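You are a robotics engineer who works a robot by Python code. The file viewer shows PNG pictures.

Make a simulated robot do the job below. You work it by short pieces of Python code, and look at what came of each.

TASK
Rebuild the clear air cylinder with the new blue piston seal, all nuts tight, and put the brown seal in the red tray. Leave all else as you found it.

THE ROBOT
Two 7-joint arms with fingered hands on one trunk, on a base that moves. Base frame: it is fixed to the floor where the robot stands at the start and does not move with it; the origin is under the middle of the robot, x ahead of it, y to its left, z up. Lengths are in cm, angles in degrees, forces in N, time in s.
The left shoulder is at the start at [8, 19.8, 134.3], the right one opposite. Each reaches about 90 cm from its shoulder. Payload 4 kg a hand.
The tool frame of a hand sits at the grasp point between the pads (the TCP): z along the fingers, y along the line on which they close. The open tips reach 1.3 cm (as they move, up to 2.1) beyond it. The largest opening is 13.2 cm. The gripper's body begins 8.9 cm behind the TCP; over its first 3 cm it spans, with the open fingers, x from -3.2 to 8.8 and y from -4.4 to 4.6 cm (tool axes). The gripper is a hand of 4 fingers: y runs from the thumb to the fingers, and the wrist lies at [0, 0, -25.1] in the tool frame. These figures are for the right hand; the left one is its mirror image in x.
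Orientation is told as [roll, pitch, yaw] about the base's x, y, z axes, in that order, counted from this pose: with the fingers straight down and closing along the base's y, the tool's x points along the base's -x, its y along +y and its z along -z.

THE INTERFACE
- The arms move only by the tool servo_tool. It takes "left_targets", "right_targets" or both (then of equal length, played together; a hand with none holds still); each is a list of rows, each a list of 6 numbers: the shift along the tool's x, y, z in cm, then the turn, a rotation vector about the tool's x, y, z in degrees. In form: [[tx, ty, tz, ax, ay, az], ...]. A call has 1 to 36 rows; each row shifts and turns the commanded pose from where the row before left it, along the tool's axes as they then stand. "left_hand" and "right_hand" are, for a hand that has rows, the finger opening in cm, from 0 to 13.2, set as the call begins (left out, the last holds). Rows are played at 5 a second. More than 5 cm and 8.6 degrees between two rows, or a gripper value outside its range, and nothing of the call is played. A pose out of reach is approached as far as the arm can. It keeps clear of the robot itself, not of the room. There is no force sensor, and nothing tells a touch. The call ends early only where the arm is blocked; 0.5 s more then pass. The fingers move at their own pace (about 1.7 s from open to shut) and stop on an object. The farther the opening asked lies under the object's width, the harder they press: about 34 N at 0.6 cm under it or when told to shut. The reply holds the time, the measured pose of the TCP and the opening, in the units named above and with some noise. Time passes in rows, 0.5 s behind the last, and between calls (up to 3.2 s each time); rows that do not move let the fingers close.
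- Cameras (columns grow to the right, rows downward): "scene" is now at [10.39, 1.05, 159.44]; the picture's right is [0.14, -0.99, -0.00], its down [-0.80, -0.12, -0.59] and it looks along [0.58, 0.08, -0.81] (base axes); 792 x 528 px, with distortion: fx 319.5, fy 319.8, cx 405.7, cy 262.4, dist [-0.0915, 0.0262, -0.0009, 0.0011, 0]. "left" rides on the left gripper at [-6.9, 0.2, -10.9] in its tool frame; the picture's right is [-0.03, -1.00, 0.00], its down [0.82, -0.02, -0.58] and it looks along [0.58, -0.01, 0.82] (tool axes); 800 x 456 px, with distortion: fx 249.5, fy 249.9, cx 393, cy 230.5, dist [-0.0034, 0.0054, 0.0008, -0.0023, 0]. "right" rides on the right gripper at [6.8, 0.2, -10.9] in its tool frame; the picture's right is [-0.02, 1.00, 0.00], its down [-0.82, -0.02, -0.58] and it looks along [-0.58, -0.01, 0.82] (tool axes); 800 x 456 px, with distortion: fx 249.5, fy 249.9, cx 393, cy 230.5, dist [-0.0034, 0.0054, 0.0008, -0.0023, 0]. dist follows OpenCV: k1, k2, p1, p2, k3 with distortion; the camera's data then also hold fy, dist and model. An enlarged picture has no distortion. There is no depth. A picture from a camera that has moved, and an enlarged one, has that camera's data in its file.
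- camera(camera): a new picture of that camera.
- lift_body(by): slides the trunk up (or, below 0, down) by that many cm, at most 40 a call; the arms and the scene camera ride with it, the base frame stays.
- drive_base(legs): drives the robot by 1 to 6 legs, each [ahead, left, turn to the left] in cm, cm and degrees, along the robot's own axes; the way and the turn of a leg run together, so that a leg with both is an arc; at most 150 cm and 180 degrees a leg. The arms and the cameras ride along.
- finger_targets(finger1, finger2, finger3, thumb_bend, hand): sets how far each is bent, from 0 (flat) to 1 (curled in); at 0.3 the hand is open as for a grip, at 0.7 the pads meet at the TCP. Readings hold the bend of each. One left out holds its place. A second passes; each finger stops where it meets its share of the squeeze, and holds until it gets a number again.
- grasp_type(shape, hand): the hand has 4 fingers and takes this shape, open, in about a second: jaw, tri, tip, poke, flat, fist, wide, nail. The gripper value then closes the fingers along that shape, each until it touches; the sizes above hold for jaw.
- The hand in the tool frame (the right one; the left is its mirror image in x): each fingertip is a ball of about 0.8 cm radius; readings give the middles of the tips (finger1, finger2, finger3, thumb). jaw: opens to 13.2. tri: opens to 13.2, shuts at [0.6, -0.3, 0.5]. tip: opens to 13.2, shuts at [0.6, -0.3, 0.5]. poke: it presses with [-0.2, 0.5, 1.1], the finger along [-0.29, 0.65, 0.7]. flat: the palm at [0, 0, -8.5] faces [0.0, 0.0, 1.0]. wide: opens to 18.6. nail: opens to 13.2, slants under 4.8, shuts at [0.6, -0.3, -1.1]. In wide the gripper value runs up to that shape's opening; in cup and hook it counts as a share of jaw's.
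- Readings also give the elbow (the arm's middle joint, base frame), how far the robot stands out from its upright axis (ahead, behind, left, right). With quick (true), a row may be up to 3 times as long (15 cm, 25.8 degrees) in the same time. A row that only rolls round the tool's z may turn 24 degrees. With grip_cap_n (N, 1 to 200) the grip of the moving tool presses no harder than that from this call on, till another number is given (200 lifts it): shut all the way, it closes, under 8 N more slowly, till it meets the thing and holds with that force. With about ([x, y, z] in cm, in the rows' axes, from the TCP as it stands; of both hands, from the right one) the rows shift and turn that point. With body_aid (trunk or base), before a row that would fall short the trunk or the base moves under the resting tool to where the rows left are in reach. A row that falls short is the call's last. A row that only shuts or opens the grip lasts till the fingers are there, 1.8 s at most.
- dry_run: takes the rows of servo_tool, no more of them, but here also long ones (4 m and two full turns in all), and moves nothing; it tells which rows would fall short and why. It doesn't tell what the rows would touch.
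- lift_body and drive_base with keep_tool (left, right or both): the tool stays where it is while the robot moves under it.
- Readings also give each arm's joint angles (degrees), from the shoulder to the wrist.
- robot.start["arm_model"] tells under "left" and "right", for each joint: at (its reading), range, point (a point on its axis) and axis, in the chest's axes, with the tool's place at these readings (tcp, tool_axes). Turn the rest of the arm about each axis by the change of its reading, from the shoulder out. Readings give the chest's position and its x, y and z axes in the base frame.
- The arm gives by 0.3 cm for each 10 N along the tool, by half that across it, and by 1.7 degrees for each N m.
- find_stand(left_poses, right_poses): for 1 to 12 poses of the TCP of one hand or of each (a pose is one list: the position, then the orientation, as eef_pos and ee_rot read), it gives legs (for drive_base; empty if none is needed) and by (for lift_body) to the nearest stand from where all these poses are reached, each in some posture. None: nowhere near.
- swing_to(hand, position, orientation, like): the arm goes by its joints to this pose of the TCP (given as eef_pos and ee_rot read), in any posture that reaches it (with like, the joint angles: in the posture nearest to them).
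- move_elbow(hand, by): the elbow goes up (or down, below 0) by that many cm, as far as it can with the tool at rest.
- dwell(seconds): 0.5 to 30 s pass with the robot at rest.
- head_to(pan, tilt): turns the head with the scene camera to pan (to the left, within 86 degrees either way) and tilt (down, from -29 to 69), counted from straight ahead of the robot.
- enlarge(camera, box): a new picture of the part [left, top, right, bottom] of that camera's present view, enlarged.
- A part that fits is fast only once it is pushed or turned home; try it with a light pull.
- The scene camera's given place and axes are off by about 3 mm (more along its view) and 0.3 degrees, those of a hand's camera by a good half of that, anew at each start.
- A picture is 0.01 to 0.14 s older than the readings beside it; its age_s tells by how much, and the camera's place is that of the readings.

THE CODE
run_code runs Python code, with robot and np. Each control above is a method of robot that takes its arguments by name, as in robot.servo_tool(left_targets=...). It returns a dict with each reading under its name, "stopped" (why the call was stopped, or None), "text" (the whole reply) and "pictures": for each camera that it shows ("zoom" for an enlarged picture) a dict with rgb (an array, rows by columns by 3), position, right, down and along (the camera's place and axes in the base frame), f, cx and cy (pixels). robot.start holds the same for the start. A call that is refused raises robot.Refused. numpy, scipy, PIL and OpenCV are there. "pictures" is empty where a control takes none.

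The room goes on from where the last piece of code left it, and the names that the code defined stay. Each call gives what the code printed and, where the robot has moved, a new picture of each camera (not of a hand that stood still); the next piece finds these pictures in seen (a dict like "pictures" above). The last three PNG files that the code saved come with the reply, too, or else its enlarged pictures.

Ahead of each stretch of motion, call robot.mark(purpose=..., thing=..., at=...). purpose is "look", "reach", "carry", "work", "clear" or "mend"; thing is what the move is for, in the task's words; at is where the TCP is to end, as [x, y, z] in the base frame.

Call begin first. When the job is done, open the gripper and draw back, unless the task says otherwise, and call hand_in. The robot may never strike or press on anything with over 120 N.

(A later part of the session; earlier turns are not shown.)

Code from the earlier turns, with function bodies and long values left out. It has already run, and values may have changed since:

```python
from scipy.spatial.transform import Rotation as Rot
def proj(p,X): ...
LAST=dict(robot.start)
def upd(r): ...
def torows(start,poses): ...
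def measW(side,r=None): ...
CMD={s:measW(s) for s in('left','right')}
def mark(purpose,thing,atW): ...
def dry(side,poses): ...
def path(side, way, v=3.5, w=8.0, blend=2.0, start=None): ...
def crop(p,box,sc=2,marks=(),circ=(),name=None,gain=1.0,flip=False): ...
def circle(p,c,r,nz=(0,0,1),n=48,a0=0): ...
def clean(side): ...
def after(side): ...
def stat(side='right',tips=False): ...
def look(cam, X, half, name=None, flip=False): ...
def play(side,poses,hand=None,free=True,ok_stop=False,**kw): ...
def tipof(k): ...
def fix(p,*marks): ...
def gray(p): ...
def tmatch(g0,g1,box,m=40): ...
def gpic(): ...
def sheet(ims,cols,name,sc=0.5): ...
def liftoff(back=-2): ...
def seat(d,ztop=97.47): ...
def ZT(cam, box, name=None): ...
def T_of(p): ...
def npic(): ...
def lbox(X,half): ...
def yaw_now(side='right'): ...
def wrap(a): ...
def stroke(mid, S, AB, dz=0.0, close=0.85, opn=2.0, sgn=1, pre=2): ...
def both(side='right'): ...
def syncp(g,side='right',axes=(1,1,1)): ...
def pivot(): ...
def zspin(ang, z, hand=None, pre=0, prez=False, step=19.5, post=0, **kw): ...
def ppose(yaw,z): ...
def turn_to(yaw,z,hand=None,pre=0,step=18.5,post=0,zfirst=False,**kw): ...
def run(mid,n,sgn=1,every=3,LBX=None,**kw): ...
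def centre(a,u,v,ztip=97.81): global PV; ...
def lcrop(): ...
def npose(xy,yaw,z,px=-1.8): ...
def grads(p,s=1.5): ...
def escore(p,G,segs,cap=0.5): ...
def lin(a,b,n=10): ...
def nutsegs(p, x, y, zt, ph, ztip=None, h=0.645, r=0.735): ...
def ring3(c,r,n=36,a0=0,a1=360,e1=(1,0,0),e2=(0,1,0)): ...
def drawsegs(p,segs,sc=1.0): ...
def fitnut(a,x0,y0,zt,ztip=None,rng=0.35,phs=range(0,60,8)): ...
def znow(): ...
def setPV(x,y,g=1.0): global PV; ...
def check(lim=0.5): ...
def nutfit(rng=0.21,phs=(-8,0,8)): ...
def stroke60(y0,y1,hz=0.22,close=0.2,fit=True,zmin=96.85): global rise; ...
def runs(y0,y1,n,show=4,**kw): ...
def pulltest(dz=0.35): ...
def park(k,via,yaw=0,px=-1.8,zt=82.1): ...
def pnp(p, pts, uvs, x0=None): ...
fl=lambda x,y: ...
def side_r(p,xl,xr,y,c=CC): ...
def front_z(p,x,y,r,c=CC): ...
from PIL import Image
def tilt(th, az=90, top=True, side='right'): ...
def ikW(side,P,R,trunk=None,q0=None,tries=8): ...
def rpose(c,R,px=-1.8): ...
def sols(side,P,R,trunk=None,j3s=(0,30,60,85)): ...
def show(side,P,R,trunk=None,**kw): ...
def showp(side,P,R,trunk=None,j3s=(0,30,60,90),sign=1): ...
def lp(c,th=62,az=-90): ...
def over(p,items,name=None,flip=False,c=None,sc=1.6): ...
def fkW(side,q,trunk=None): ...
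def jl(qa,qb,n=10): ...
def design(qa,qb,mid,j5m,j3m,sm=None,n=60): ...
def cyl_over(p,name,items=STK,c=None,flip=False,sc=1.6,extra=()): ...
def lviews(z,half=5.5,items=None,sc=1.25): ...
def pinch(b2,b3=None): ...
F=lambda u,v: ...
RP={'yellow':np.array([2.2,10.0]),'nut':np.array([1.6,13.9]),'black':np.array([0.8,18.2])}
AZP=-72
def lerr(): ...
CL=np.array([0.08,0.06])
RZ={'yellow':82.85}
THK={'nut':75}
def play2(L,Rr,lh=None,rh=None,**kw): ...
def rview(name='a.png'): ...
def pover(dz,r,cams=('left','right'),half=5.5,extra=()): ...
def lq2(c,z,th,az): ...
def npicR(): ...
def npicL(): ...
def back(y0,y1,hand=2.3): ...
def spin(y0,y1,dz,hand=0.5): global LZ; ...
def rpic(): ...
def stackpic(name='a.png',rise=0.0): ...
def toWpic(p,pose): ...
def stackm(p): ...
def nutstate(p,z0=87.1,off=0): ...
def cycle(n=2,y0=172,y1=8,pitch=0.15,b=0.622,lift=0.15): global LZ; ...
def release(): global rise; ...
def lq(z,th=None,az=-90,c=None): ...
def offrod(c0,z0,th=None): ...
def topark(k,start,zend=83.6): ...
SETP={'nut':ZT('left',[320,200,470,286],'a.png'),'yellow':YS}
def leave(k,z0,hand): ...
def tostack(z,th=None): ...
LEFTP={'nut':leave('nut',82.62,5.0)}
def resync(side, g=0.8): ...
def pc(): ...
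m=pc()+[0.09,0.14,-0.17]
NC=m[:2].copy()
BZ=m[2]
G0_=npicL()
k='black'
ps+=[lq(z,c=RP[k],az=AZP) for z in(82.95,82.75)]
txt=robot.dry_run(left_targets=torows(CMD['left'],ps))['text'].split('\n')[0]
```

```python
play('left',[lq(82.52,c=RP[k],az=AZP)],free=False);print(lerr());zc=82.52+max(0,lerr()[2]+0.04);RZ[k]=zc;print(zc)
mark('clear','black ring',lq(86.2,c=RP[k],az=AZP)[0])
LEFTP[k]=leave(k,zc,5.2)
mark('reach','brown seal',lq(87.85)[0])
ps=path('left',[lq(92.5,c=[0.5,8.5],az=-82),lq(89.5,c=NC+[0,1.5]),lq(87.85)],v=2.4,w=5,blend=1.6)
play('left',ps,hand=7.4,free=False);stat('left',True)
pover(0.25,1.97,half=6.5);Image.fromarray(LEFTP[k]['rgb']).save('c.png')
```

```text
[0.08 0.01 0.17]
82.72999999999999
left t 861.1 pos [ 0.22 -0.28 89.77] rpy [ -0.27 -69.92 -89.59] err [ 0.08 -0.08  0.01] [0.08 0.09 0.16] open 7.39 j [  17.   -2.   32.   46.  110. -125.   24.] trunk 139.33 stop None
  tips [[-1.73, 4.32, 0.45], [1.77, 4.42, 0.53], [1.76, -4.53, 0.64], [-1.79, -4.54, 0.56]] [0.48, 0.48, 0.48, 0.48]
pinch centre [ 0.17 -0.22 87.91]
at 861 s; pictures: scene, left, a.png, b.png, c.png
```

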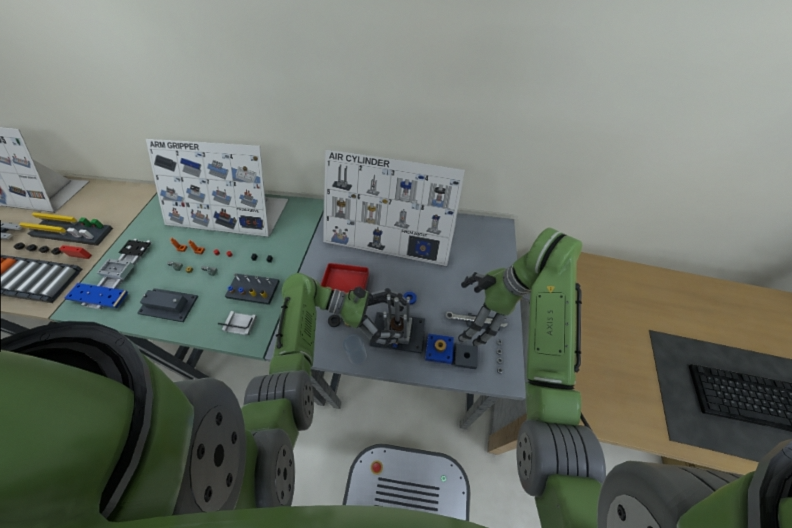

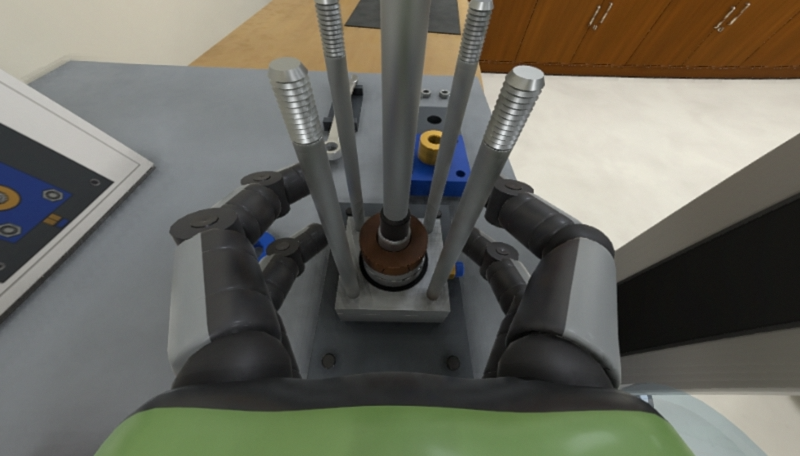

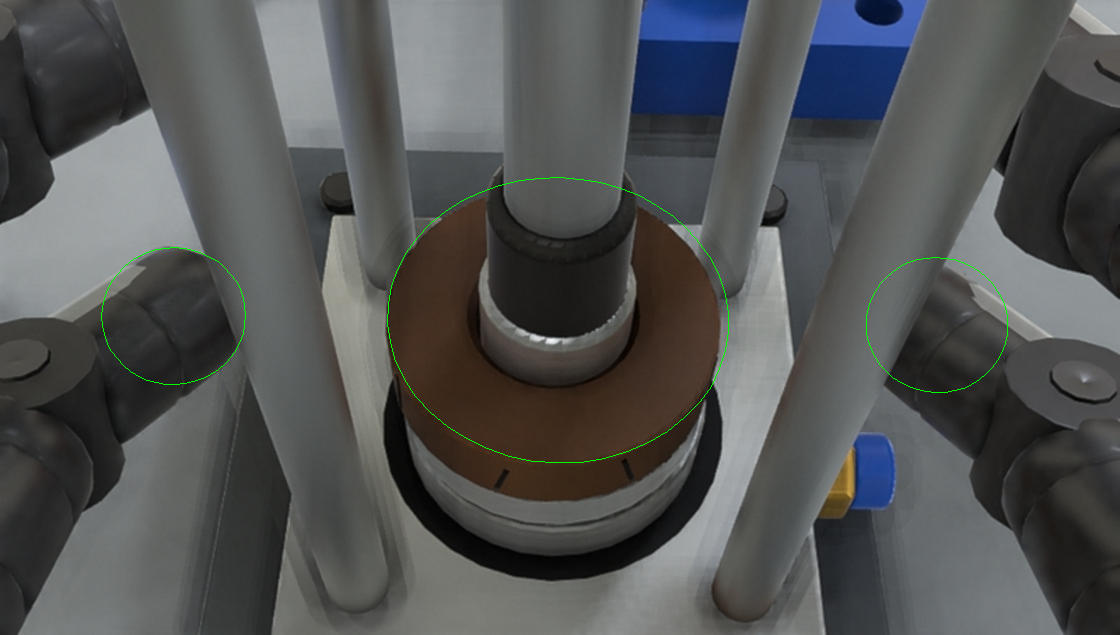

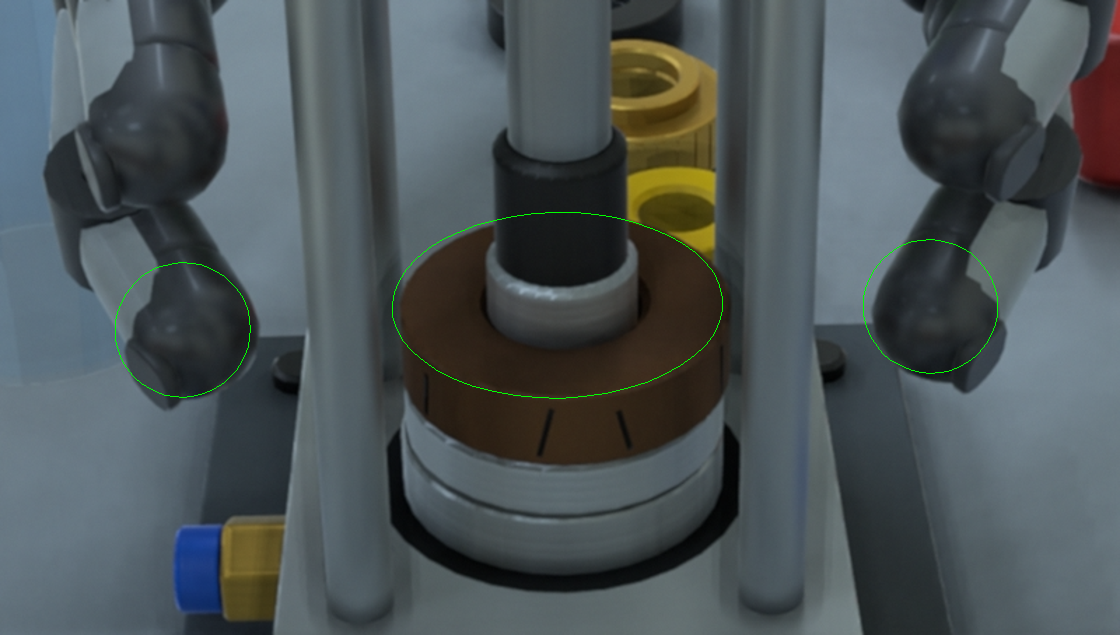

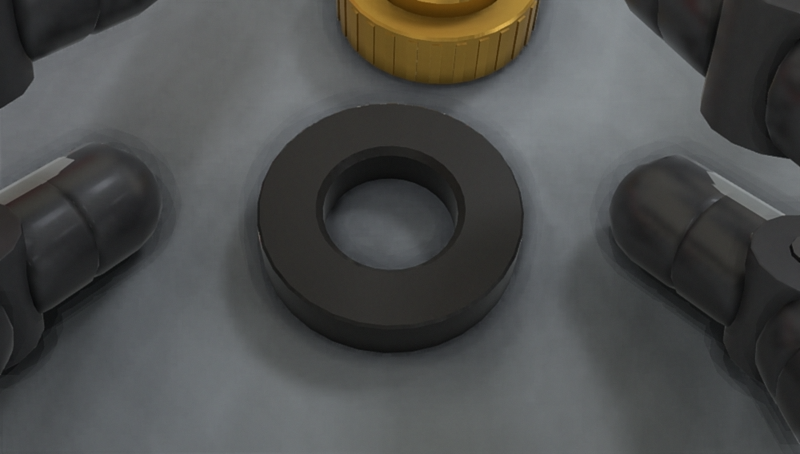

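```python
NC=NC+[0.02,0.08];SZ=87.83
play('left',[lq(SZ)],free=False)
pinch(0.603);G0_=npicL()
TRAY=np.array([14.9,17.6]);TP=lambda z:lq2(TRAY,z,45,-40)
mark('carry','brown seal',TP(84.0)[0])
play('left',[lq(SZ+d) for d in(0.25,0.6,1.0)],free=False);print(lerr(),LAST['left_fingertips'][1:3])
sheet([G0_['rgb'],npicL()['rgb']],2,'a.png',1.0);b=look('right',np.r_[CL,88.3],6,'b.png',flip=True)
BROWNOFF=(NC.copy(),SZ)
ps=offrod(NC,SZ+1.0)[1:]
ps+=path('left',[lq2([2.5,5],103,68,-82),lq2([12,15.5],95,50,-50),TP(89),TP(85.2)],v=2.8,w=6,blend=2.0,start=ps[-1])
print(len(ps));dry('left',ps);showp('left',*TP(84),j3s=(10,30,50),sign=-1)
```

```text
tips [[1.8, 2.64, 0.5], [1.81, -2.5, 0.54]] [0.48, 0.59, 0.59, 0.48] 7.47 None
[ 0.   -0.04 -0.05] [[1.76, 2.62, 0.5], [1.8, -2.61, 0.53]]
24
every row is in reach
     [ 23  11  10  66  66 -82  41]ok36 [ 23   3  30  51  66 -79  37]ok48 [ 23  -3  50  30  66 -73  30]ok27
at 864 s; pictures: scene, left, a.png, b.png
```

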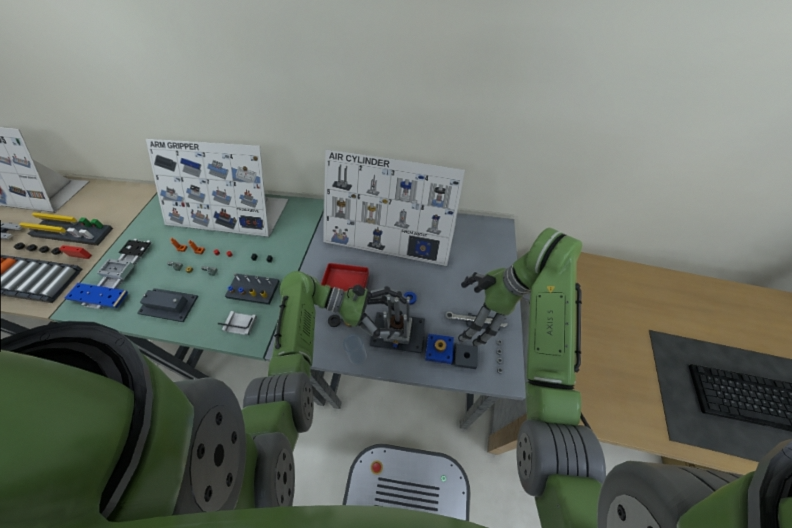

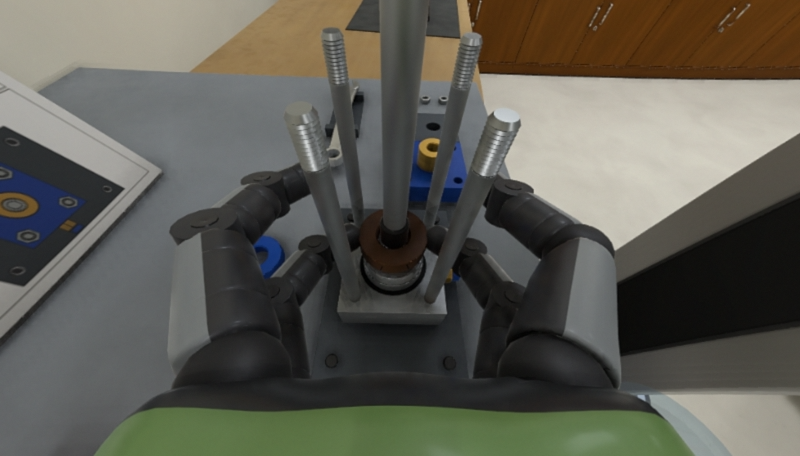

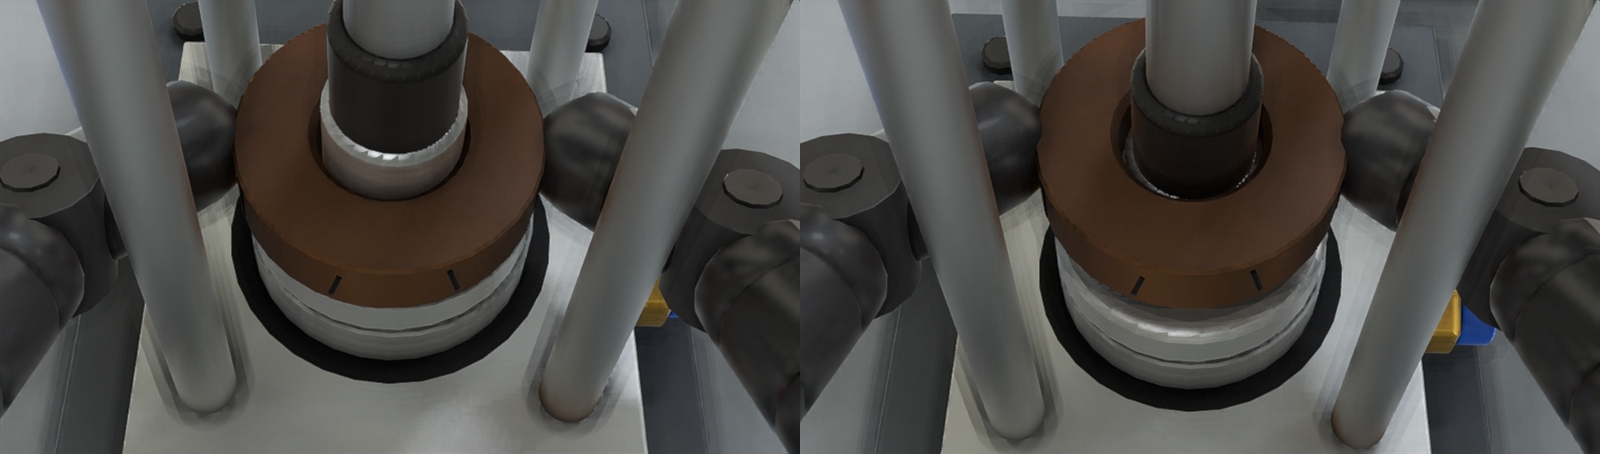

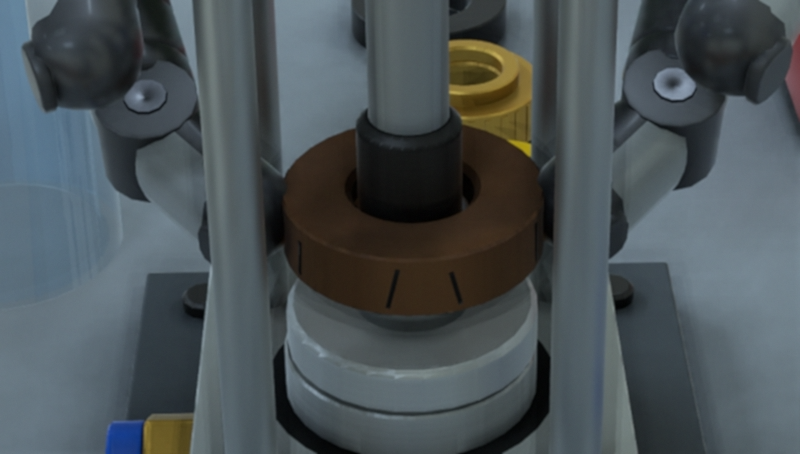

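```python
play('left',ps,free=False);stat('left',True)
a=look('scene',np.r_[TRAY,84],11,'a.png');b=look('right',np.r_[TRAY,84],11,'b.png',flip=True)
```

```text
left t 869.3 pos [15.55 16.91 87.08] rpy [  0.23 -45.33 -40.5 ] err [ 0.01 -0.16  0.16] [-0.09 -0.36 -0.34] open 7.48 j [ 23.   1.  34.  51.  66. -81.  39.] trunk 139.33 stop None
  tips [[-1.78, 4.49, 0.52], [1.76, 2.62, 0.5], [1.83, -2.56, 0.59], [-1.79, -4.54, 0.56]] [0.48, 0.59, 0.59, 0.48]
at 869 s; pictures: scene, left, a.png, b.png
```

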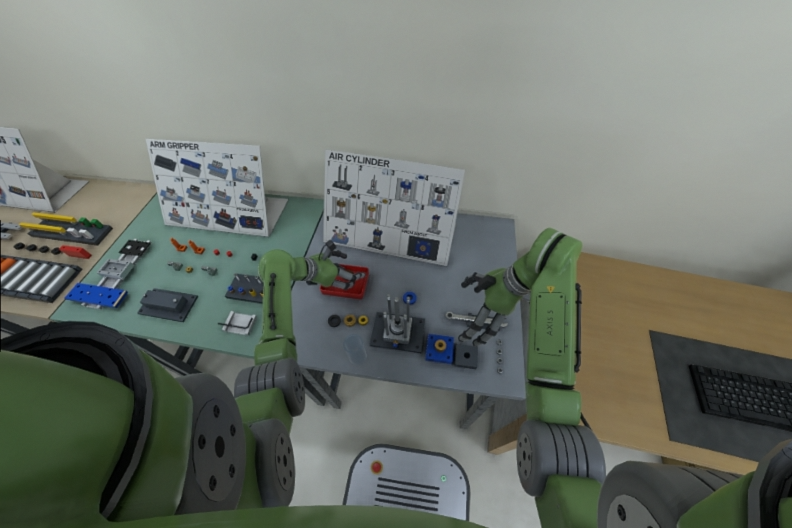

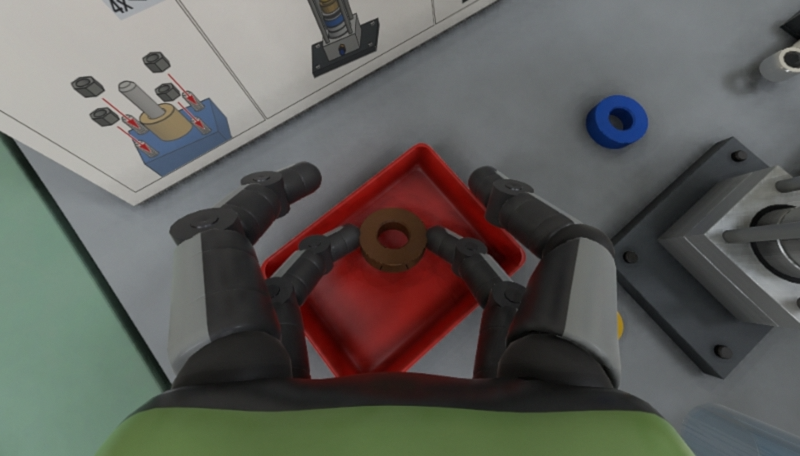

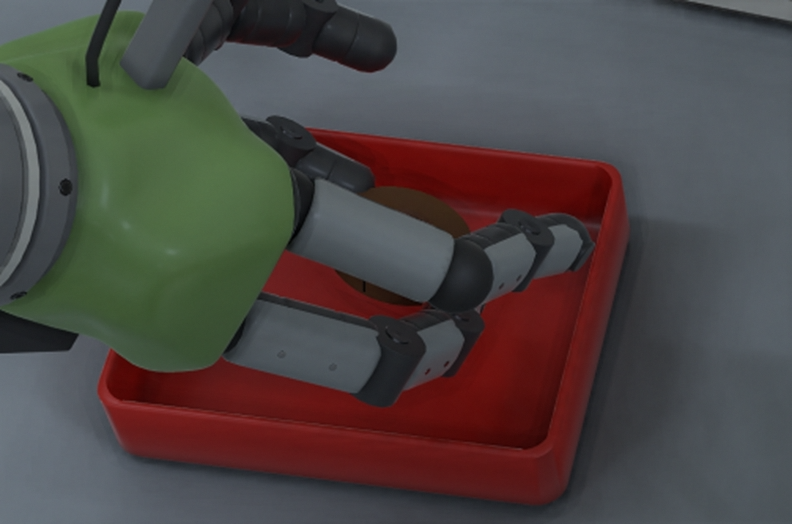

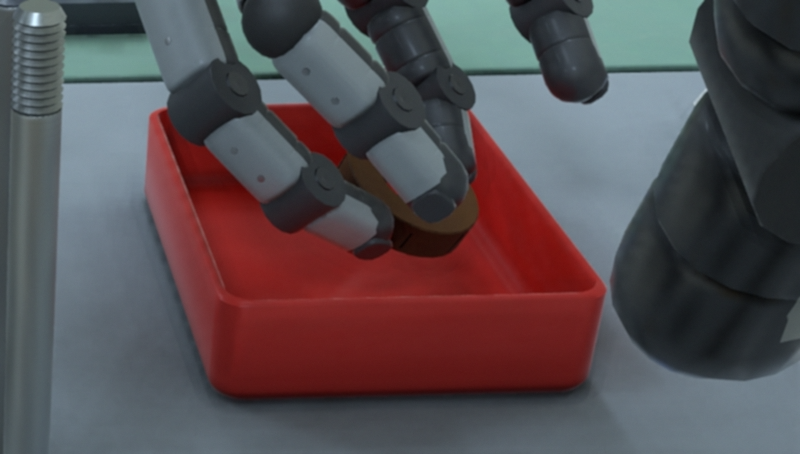

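```python
play('left',[TP(z) for z in(84.6,84.1,83.75)],free=False);print(lerr())
mark('clear','brown seal',TP(88)[0])
pinch(0.565);a=ZT('left',[280,170,510,300],'a.png')
BLUE=np.array([11.25,-2.03]);BTH=66;BP=lambda z,c=None:lq2(BLUE if c is None else c,z,BTH,-72)
ps=path('left',[TP(88.5),lq2([13.0,7],90,57,-60),BP(87),BP(84.0)],v=2.6,w=6,blend=1.8)
dry('left',ps)
play('left',ps[:3],free=False)
mark('reach','blue seal',BP(82.7)[0])
play('left',ps[3:],hand=5.3,free=False);stat('left',True)
P,R=clean('left');m=P+R@np.array([1.8,0,0.58])
for cam,nm in(('left','b.png'),('scene','c.png')):
    p=look(cam,np.r_[BLUE,83],8);crop(p,(0,0,800,p['rgb'].shape[0]),1.3,circ=[circle(p,np.r_[m[:2],82.8],1.97)],name=nm)
```

```text
[ 0.09 -0.09  0.1 ]
tips [[1.7, 3.16, 0.52], [1.8, -3.13, 0.59]] [0.48, 0.56, 0.56, 0.48] 7.48 None
every row is in reach
left t 874.9 pos [11.3  -2.28 85.9 ] rpy [  0.48 -66.16 -72.33] err [ 0.  -0.1  0. ] [-0.1  -0.24  0.11] open 5.3 j [ 11.  12.  19.  38.  96. -90.  10.] trunk 139.2 stop None
  tips [[-1.74, 3.5, 0.54], [1.85, 3.42, 0.45], [1.78, -3.42, 0.5], [-1.85, -3.45, 0.48]] [0.54, 0.54, 0.54, 0.54]
at 875 s; pictures: scene, left, a.png, b.png, c.png
```

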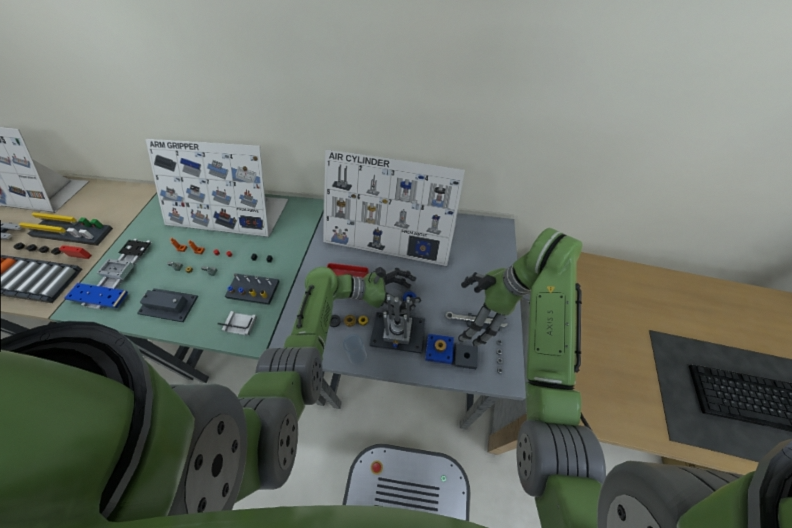

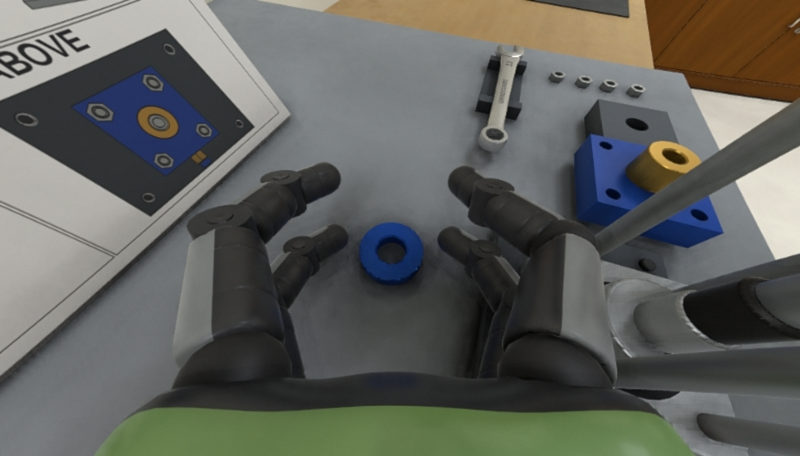

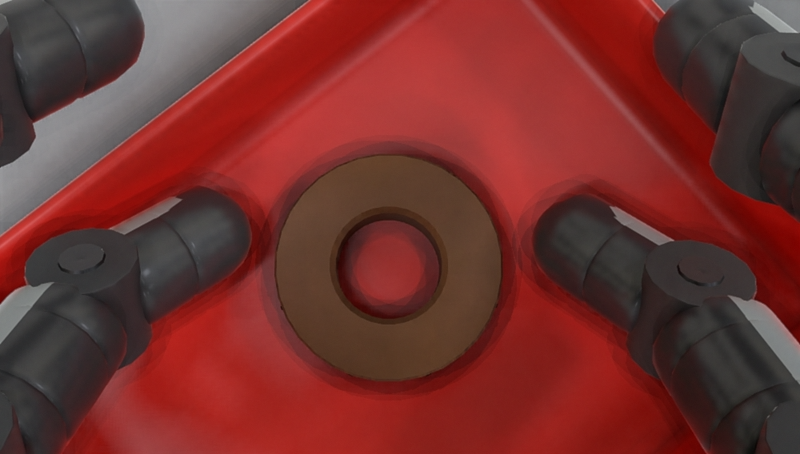

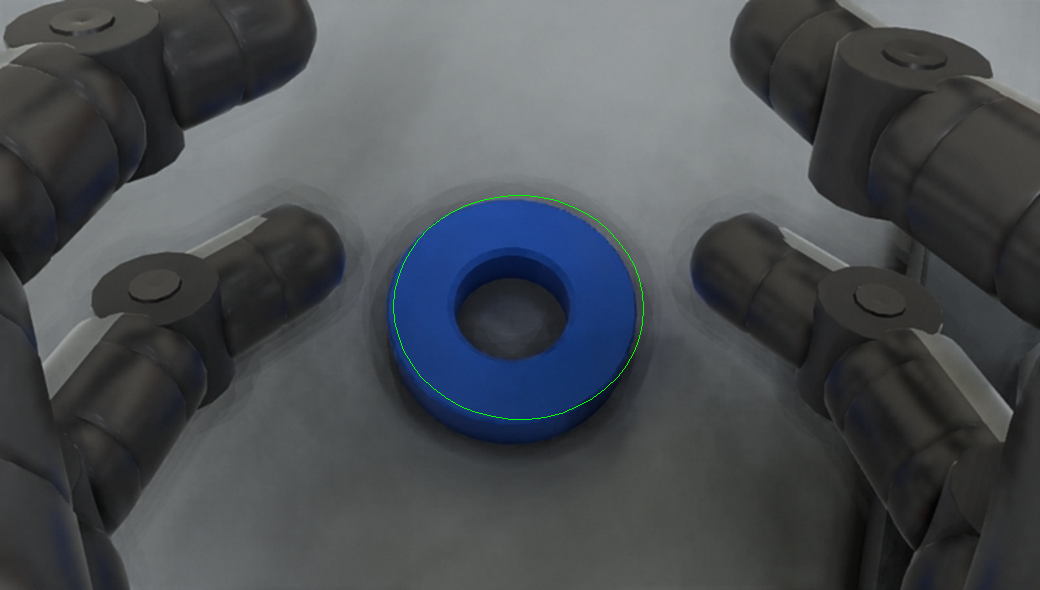

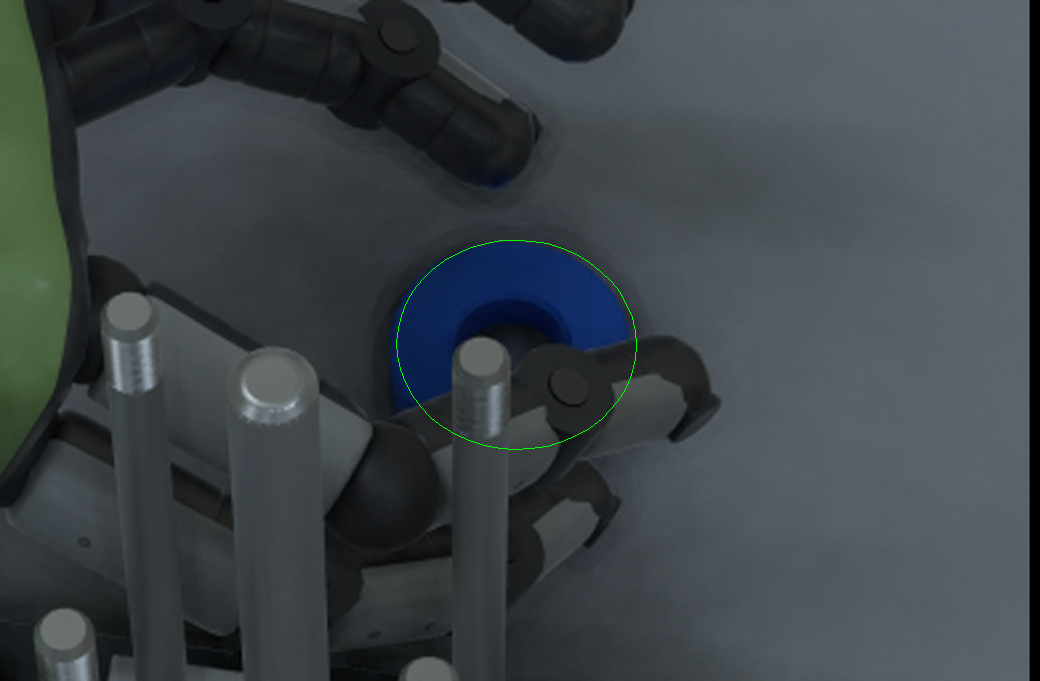

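```python
BLUE=BLUE+[0.09,0.06]
play('left',[BP(z) for z in(83.4,82.95,82.72)],free=False);print(lerr())
g0=ZT('left',[300,190,490,298])
r=upd(robot.finger_targets(hand='left',finger1=0.49,thumb_bend=0.49,finger2=0.61,finger3=0.61));after('left');print(LAST['left_fingertips'],lerr())
g1=ZT('left',[300,190,490,298])
ok=abs(LAST['left_fingertips'][1][1])<2.85
if ok:
    mark('carry','blue seal',lq(87.85,BTH)[0])
    play('left',[BP(z) for z in(83.1,83.8)],free=False);print(LAST['left_fingertips'],lerr())
g2=ZT('left',[300,190,490,298]);sheet([g0['rgb'],g1['rgb'],g2['rgb']],2,'a.png',0.9);b=look('right',np.r_[BLUE,83.3],6,'b.png',flip=True)
```

```text
[ 0.05 -0.07  0.1 ]
[[-1.78, 4.19, 0.5], [1.79, 2.17, 0.65], [1.75, -3.01, 0.62], [-1.77, -4.17, 0.51]] [ 0.06 -0.06  0.13]
[[-1.78, 4.19, 0.5], [1.85, 2.58, 0.63], [1.75, -2.79, 0.61], [-1.77, -4.17, 0.51]] [-0.04 -0.09  0.04]
at 878 s; pictures: scene, left, a.png, b.png
```

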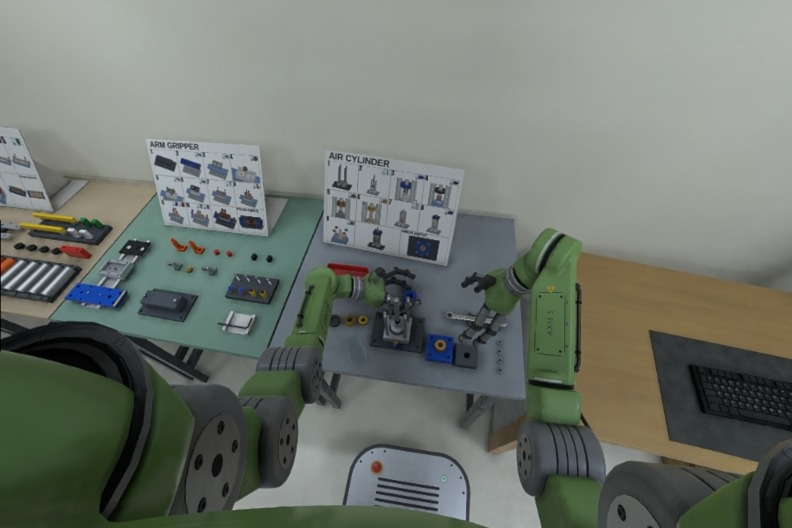

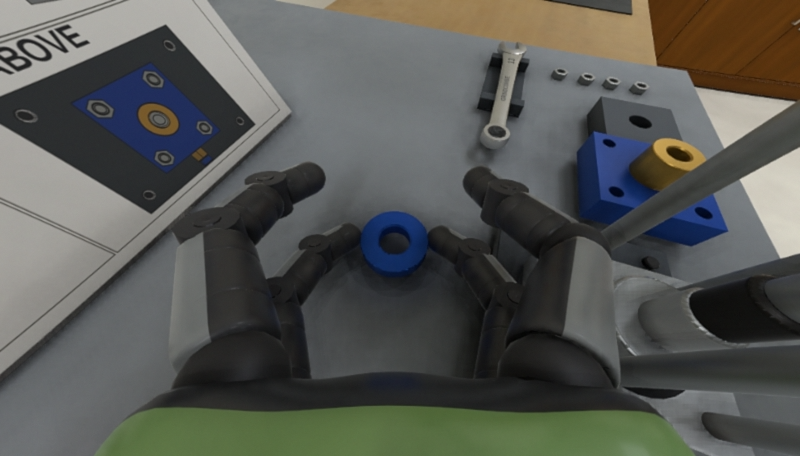

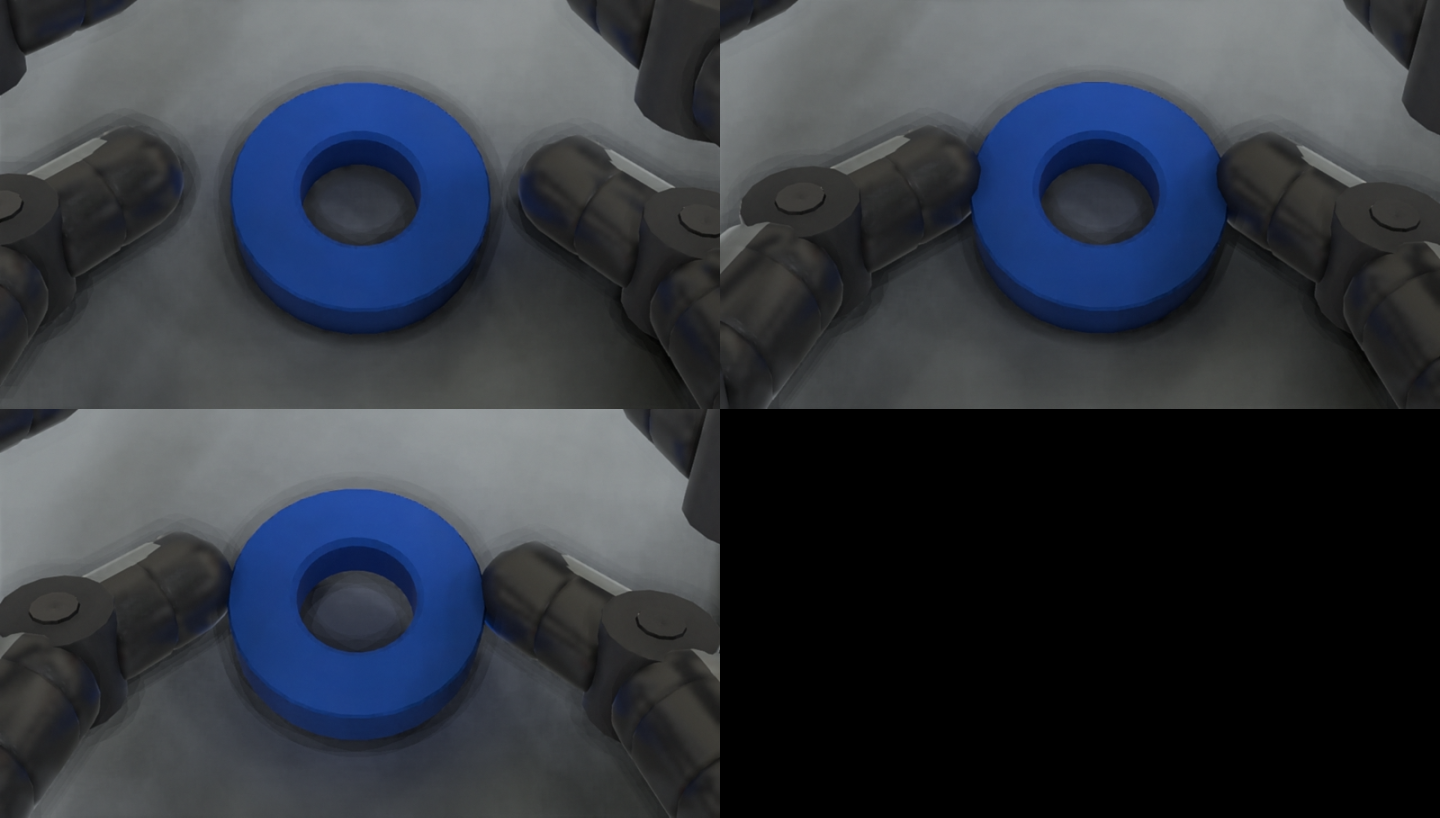

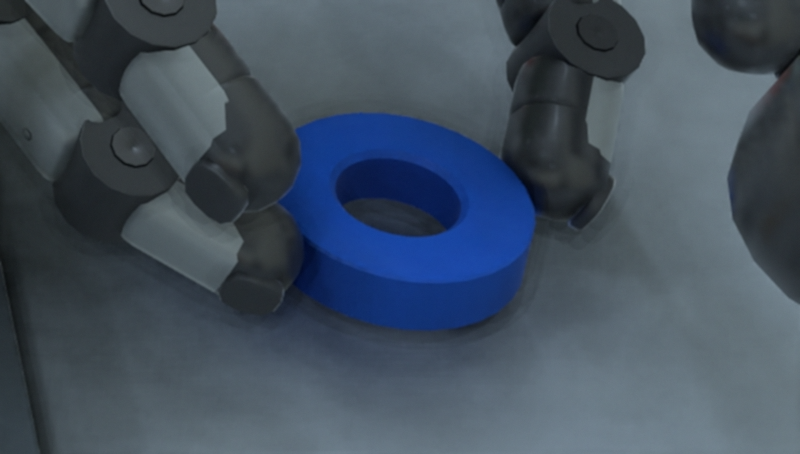

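```python
pinch(0.61)
def ringfit(p,r,n_up,c0,rin=None,name=None):
    # top face centre of a held ring in the tool frame: fit along the plane through c0 (normal n_up)
    G=grads(p,1.2);e1=np.array([0,1,0.]);e2=np.cross(n_up,e1)
    def segs(v):
        c=c0+v[0]*e1+v[1]*e2;S=[ring3(c,r,24,20,160,e1,e2*sg),]
        if rin: S.append(ring3(c,rin,24,200,340,e1,e2*sg))
        return S
    sg=1 if proj(p,c0+e2)[1]<proj(p,c0)[1] else -1
    best=max(((escore(p,G,segs((a,b))),a,b) for a in np.arange(-.4,.41,.04) for b in np.arange(-.5,.51,.04)))
    if name: Image.fromarray(drawsegs(p,segs(best[1:]))).save(name)
    return c0+best[1]*e1+best[2]*e2,best
def held(th,r,dz,rin=None,name=None):
    p=ZT('left',[300,190,490,298]);R=tilt(th,-90,True,'left');up=R.T@np.array([0,0,1.]);b=np.array([1.8,0,0.63])
    c,best=ringfit(p,r,up,b+dz*up,rin,name);off=R@(c-b);print('ring off pinch (az -90 axes)',off.round(2),round(best[0],2));return off
off=held(BTH,1.95,0.12,0.88,'a.png')
```

```text
tips [[1.78, 2.37, 0.53], [1.76, -2.56, 0.57]] [0.49, 0.6, 0.59, 0.49] 6.99 None
ring off pinch (az -90 axes) [-0.12  0.26  0.12] 0.94
at 879 s; pictures: scene, a.png
```

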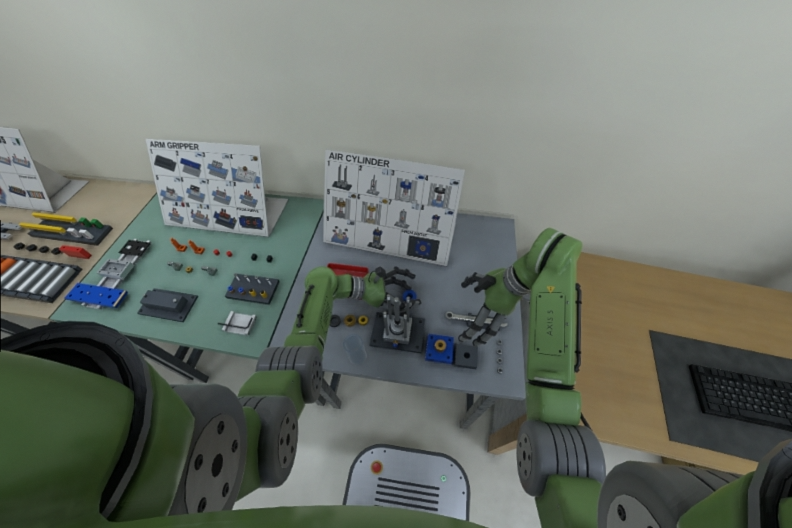

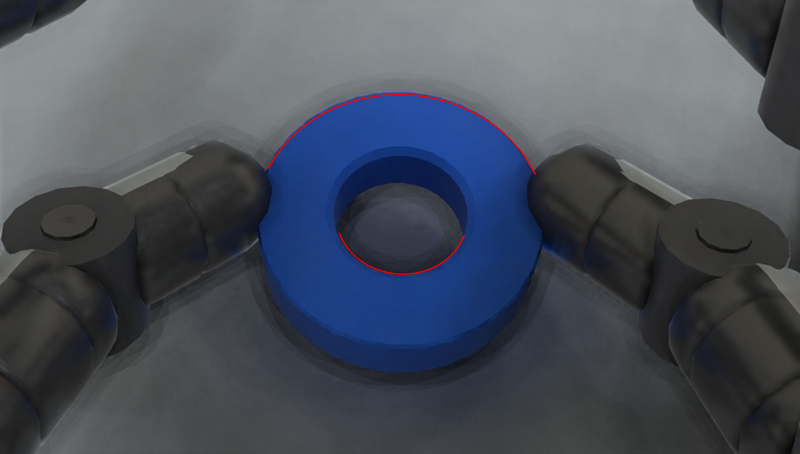

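```python
AX=np.array([0.14,-0.18])
c=AX-off[:2]
ps=path('left',[BP(96),lq2([10.3,-1.4],102.8,BTH,-77),lq2(c,102.9,BTH,-90),lq2(c,102.0,BTH,-90)],v=2.8,w=6,blend=1.8)
print([np.round(P+R@np.array([1.8,0,.63]),1) for P,R in ps]);dry('left',ps)
play('left',ps,free=False);stat('left',True)
off=held(BTH,1.95,0.12,0.88,'a.png')
def topviews(z=101.3):
    b=look('right',np.r_[AX,z],5,'b.png',flip=True);c=look('scene',np.r_[AX,z],6,'c.png');return b,c
TV=topviews()
```

```text
[array([11.3, -2. , 84.5]), array([11.3, -2. , 86.7]), array([11.3, -2. , 89.4]), array([11.3, -2. , 92.1]), array([11.3, -2. , 94.8]), array([11.1, -1.8, 97.5]), array([ 10.7,  -1.6, 100.2]), array([  9.8,  -1.4, 102.2]), array([  7.6,  -1.1, 102.8]), array([  4.9,  -0.9, 102.9]), array([  2.3,  -0.6, 102.9]), array([  0.6,  -0.5, 102.4]), array([  0.3,  -0.4, 102. ])]
every row is in reach
left t 882.0 pos [  0.22  -0.66 103.87] rpy [  0.29 -65.91 -90.31] err [-0.04 -0.07 -0.03] [ 0.09 -0.12 -0.04] open 6.95 j [  16.  -17.   57.   60.  121. -139.   56.] trunk 139.28 stop None
  tips [[-1.79, 4.23, 0.5], [1.78, 2.37, 0.53], [1.76, -2.56, 0.57], [-1.77, -4.17, 0.51]] [0.49, 0.6, 0.59, 0.49]
ring off pinch (az -90 axes) [-0.12  0.26  0.12] 0.82
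at 882 s; pictures: scene, left, a.png, b.png, c.png
```

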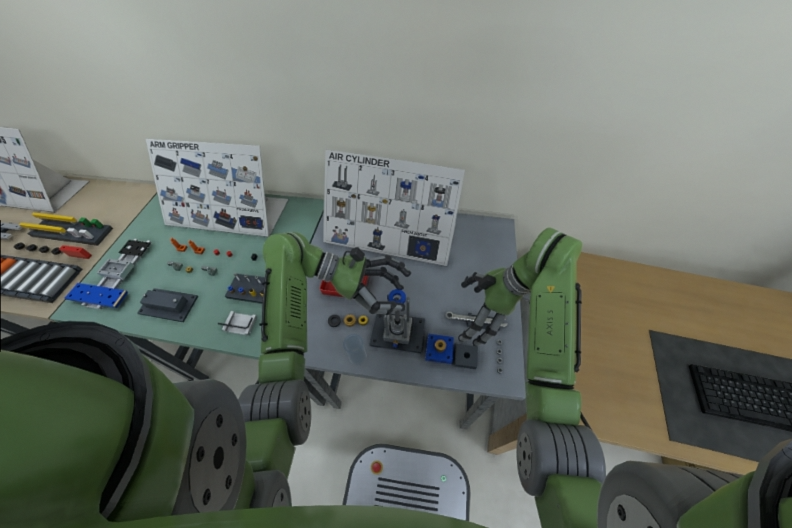

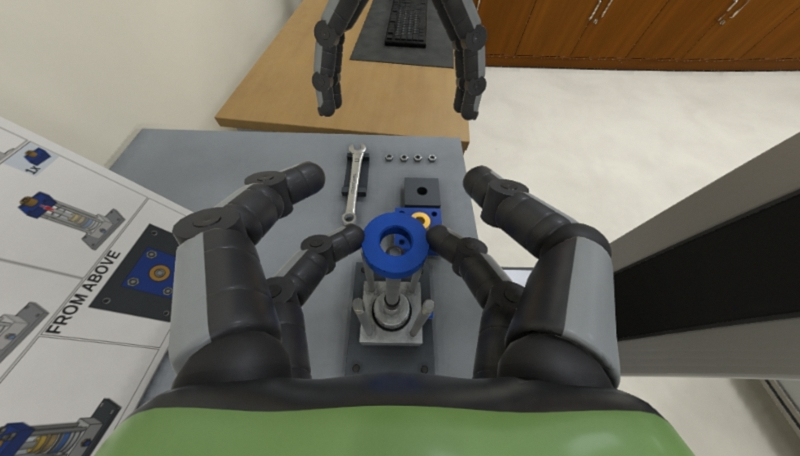

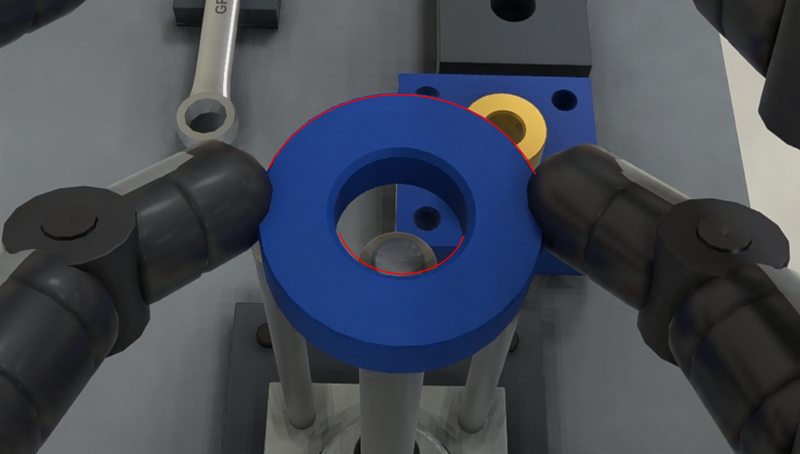

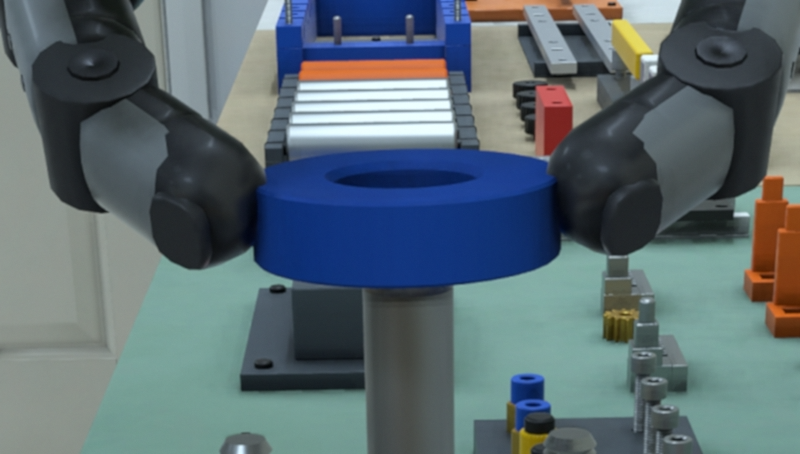

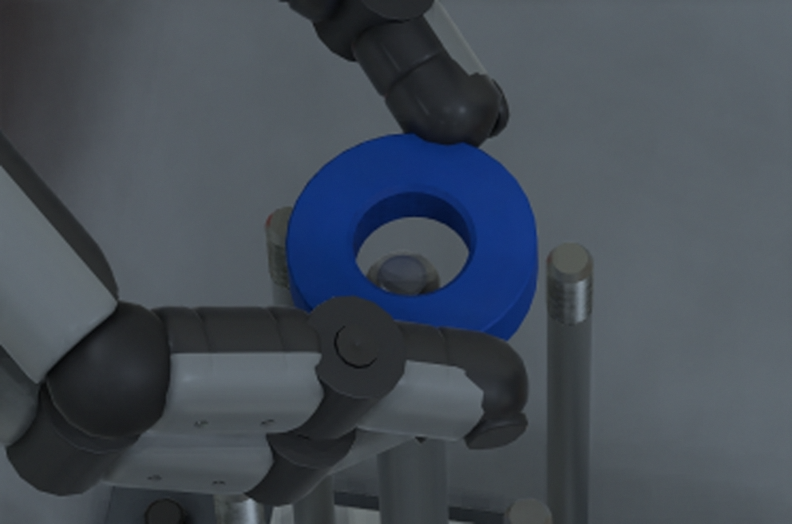

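```python
c=c+[0.01,0.13]
def downrod(c,z1,th):
    z0=pc()[2];zs=[z0-0.25,z0-0.9,z0-1.8];n=int(np.ceil((zs[-1]-z1-0.6)/1.7));zs+=list(np.linspace(zs[-1],z1+0.6,n+1)[1:])+[z1]
    return [lq2(c,z,th,-90) for z in zs]
play('left',downrod(c,91.55,BTH),free=False);stat('left',True)
off=held(BTH,1.95,0.12,0.88,'a.png');b=look('right',np.r_[AX,90],5.5,'b.png',flip=True);c_=look('scene',np.r_[AX,90],5,'c.png')
```

```text
left t 884.1 pos [ 0.29 -0.47 93.44] rpy [  0.26 -65.93 -90.29] err [ 0.02 -0.01 -0.01] [ 0.07 -0.1  -0.06] open 6.95 j [  16.   -9.   41.   53.  110. -128.   34.] trunk 139.28 stop None
  tips [[-1.79, 4.23, 0.5], [1.78, 2.37, 0.53], [1.76, -2.56, 0.57], [-1.77, -4.17, 0.51]] [0.49, 0.6, 0.59, 0.49]
ring off pinch (az -90 axes) [-0.12  0.3   0.12] 0.74
at 884 s; pictures: scene, left, a.png, b.png, c.png
```

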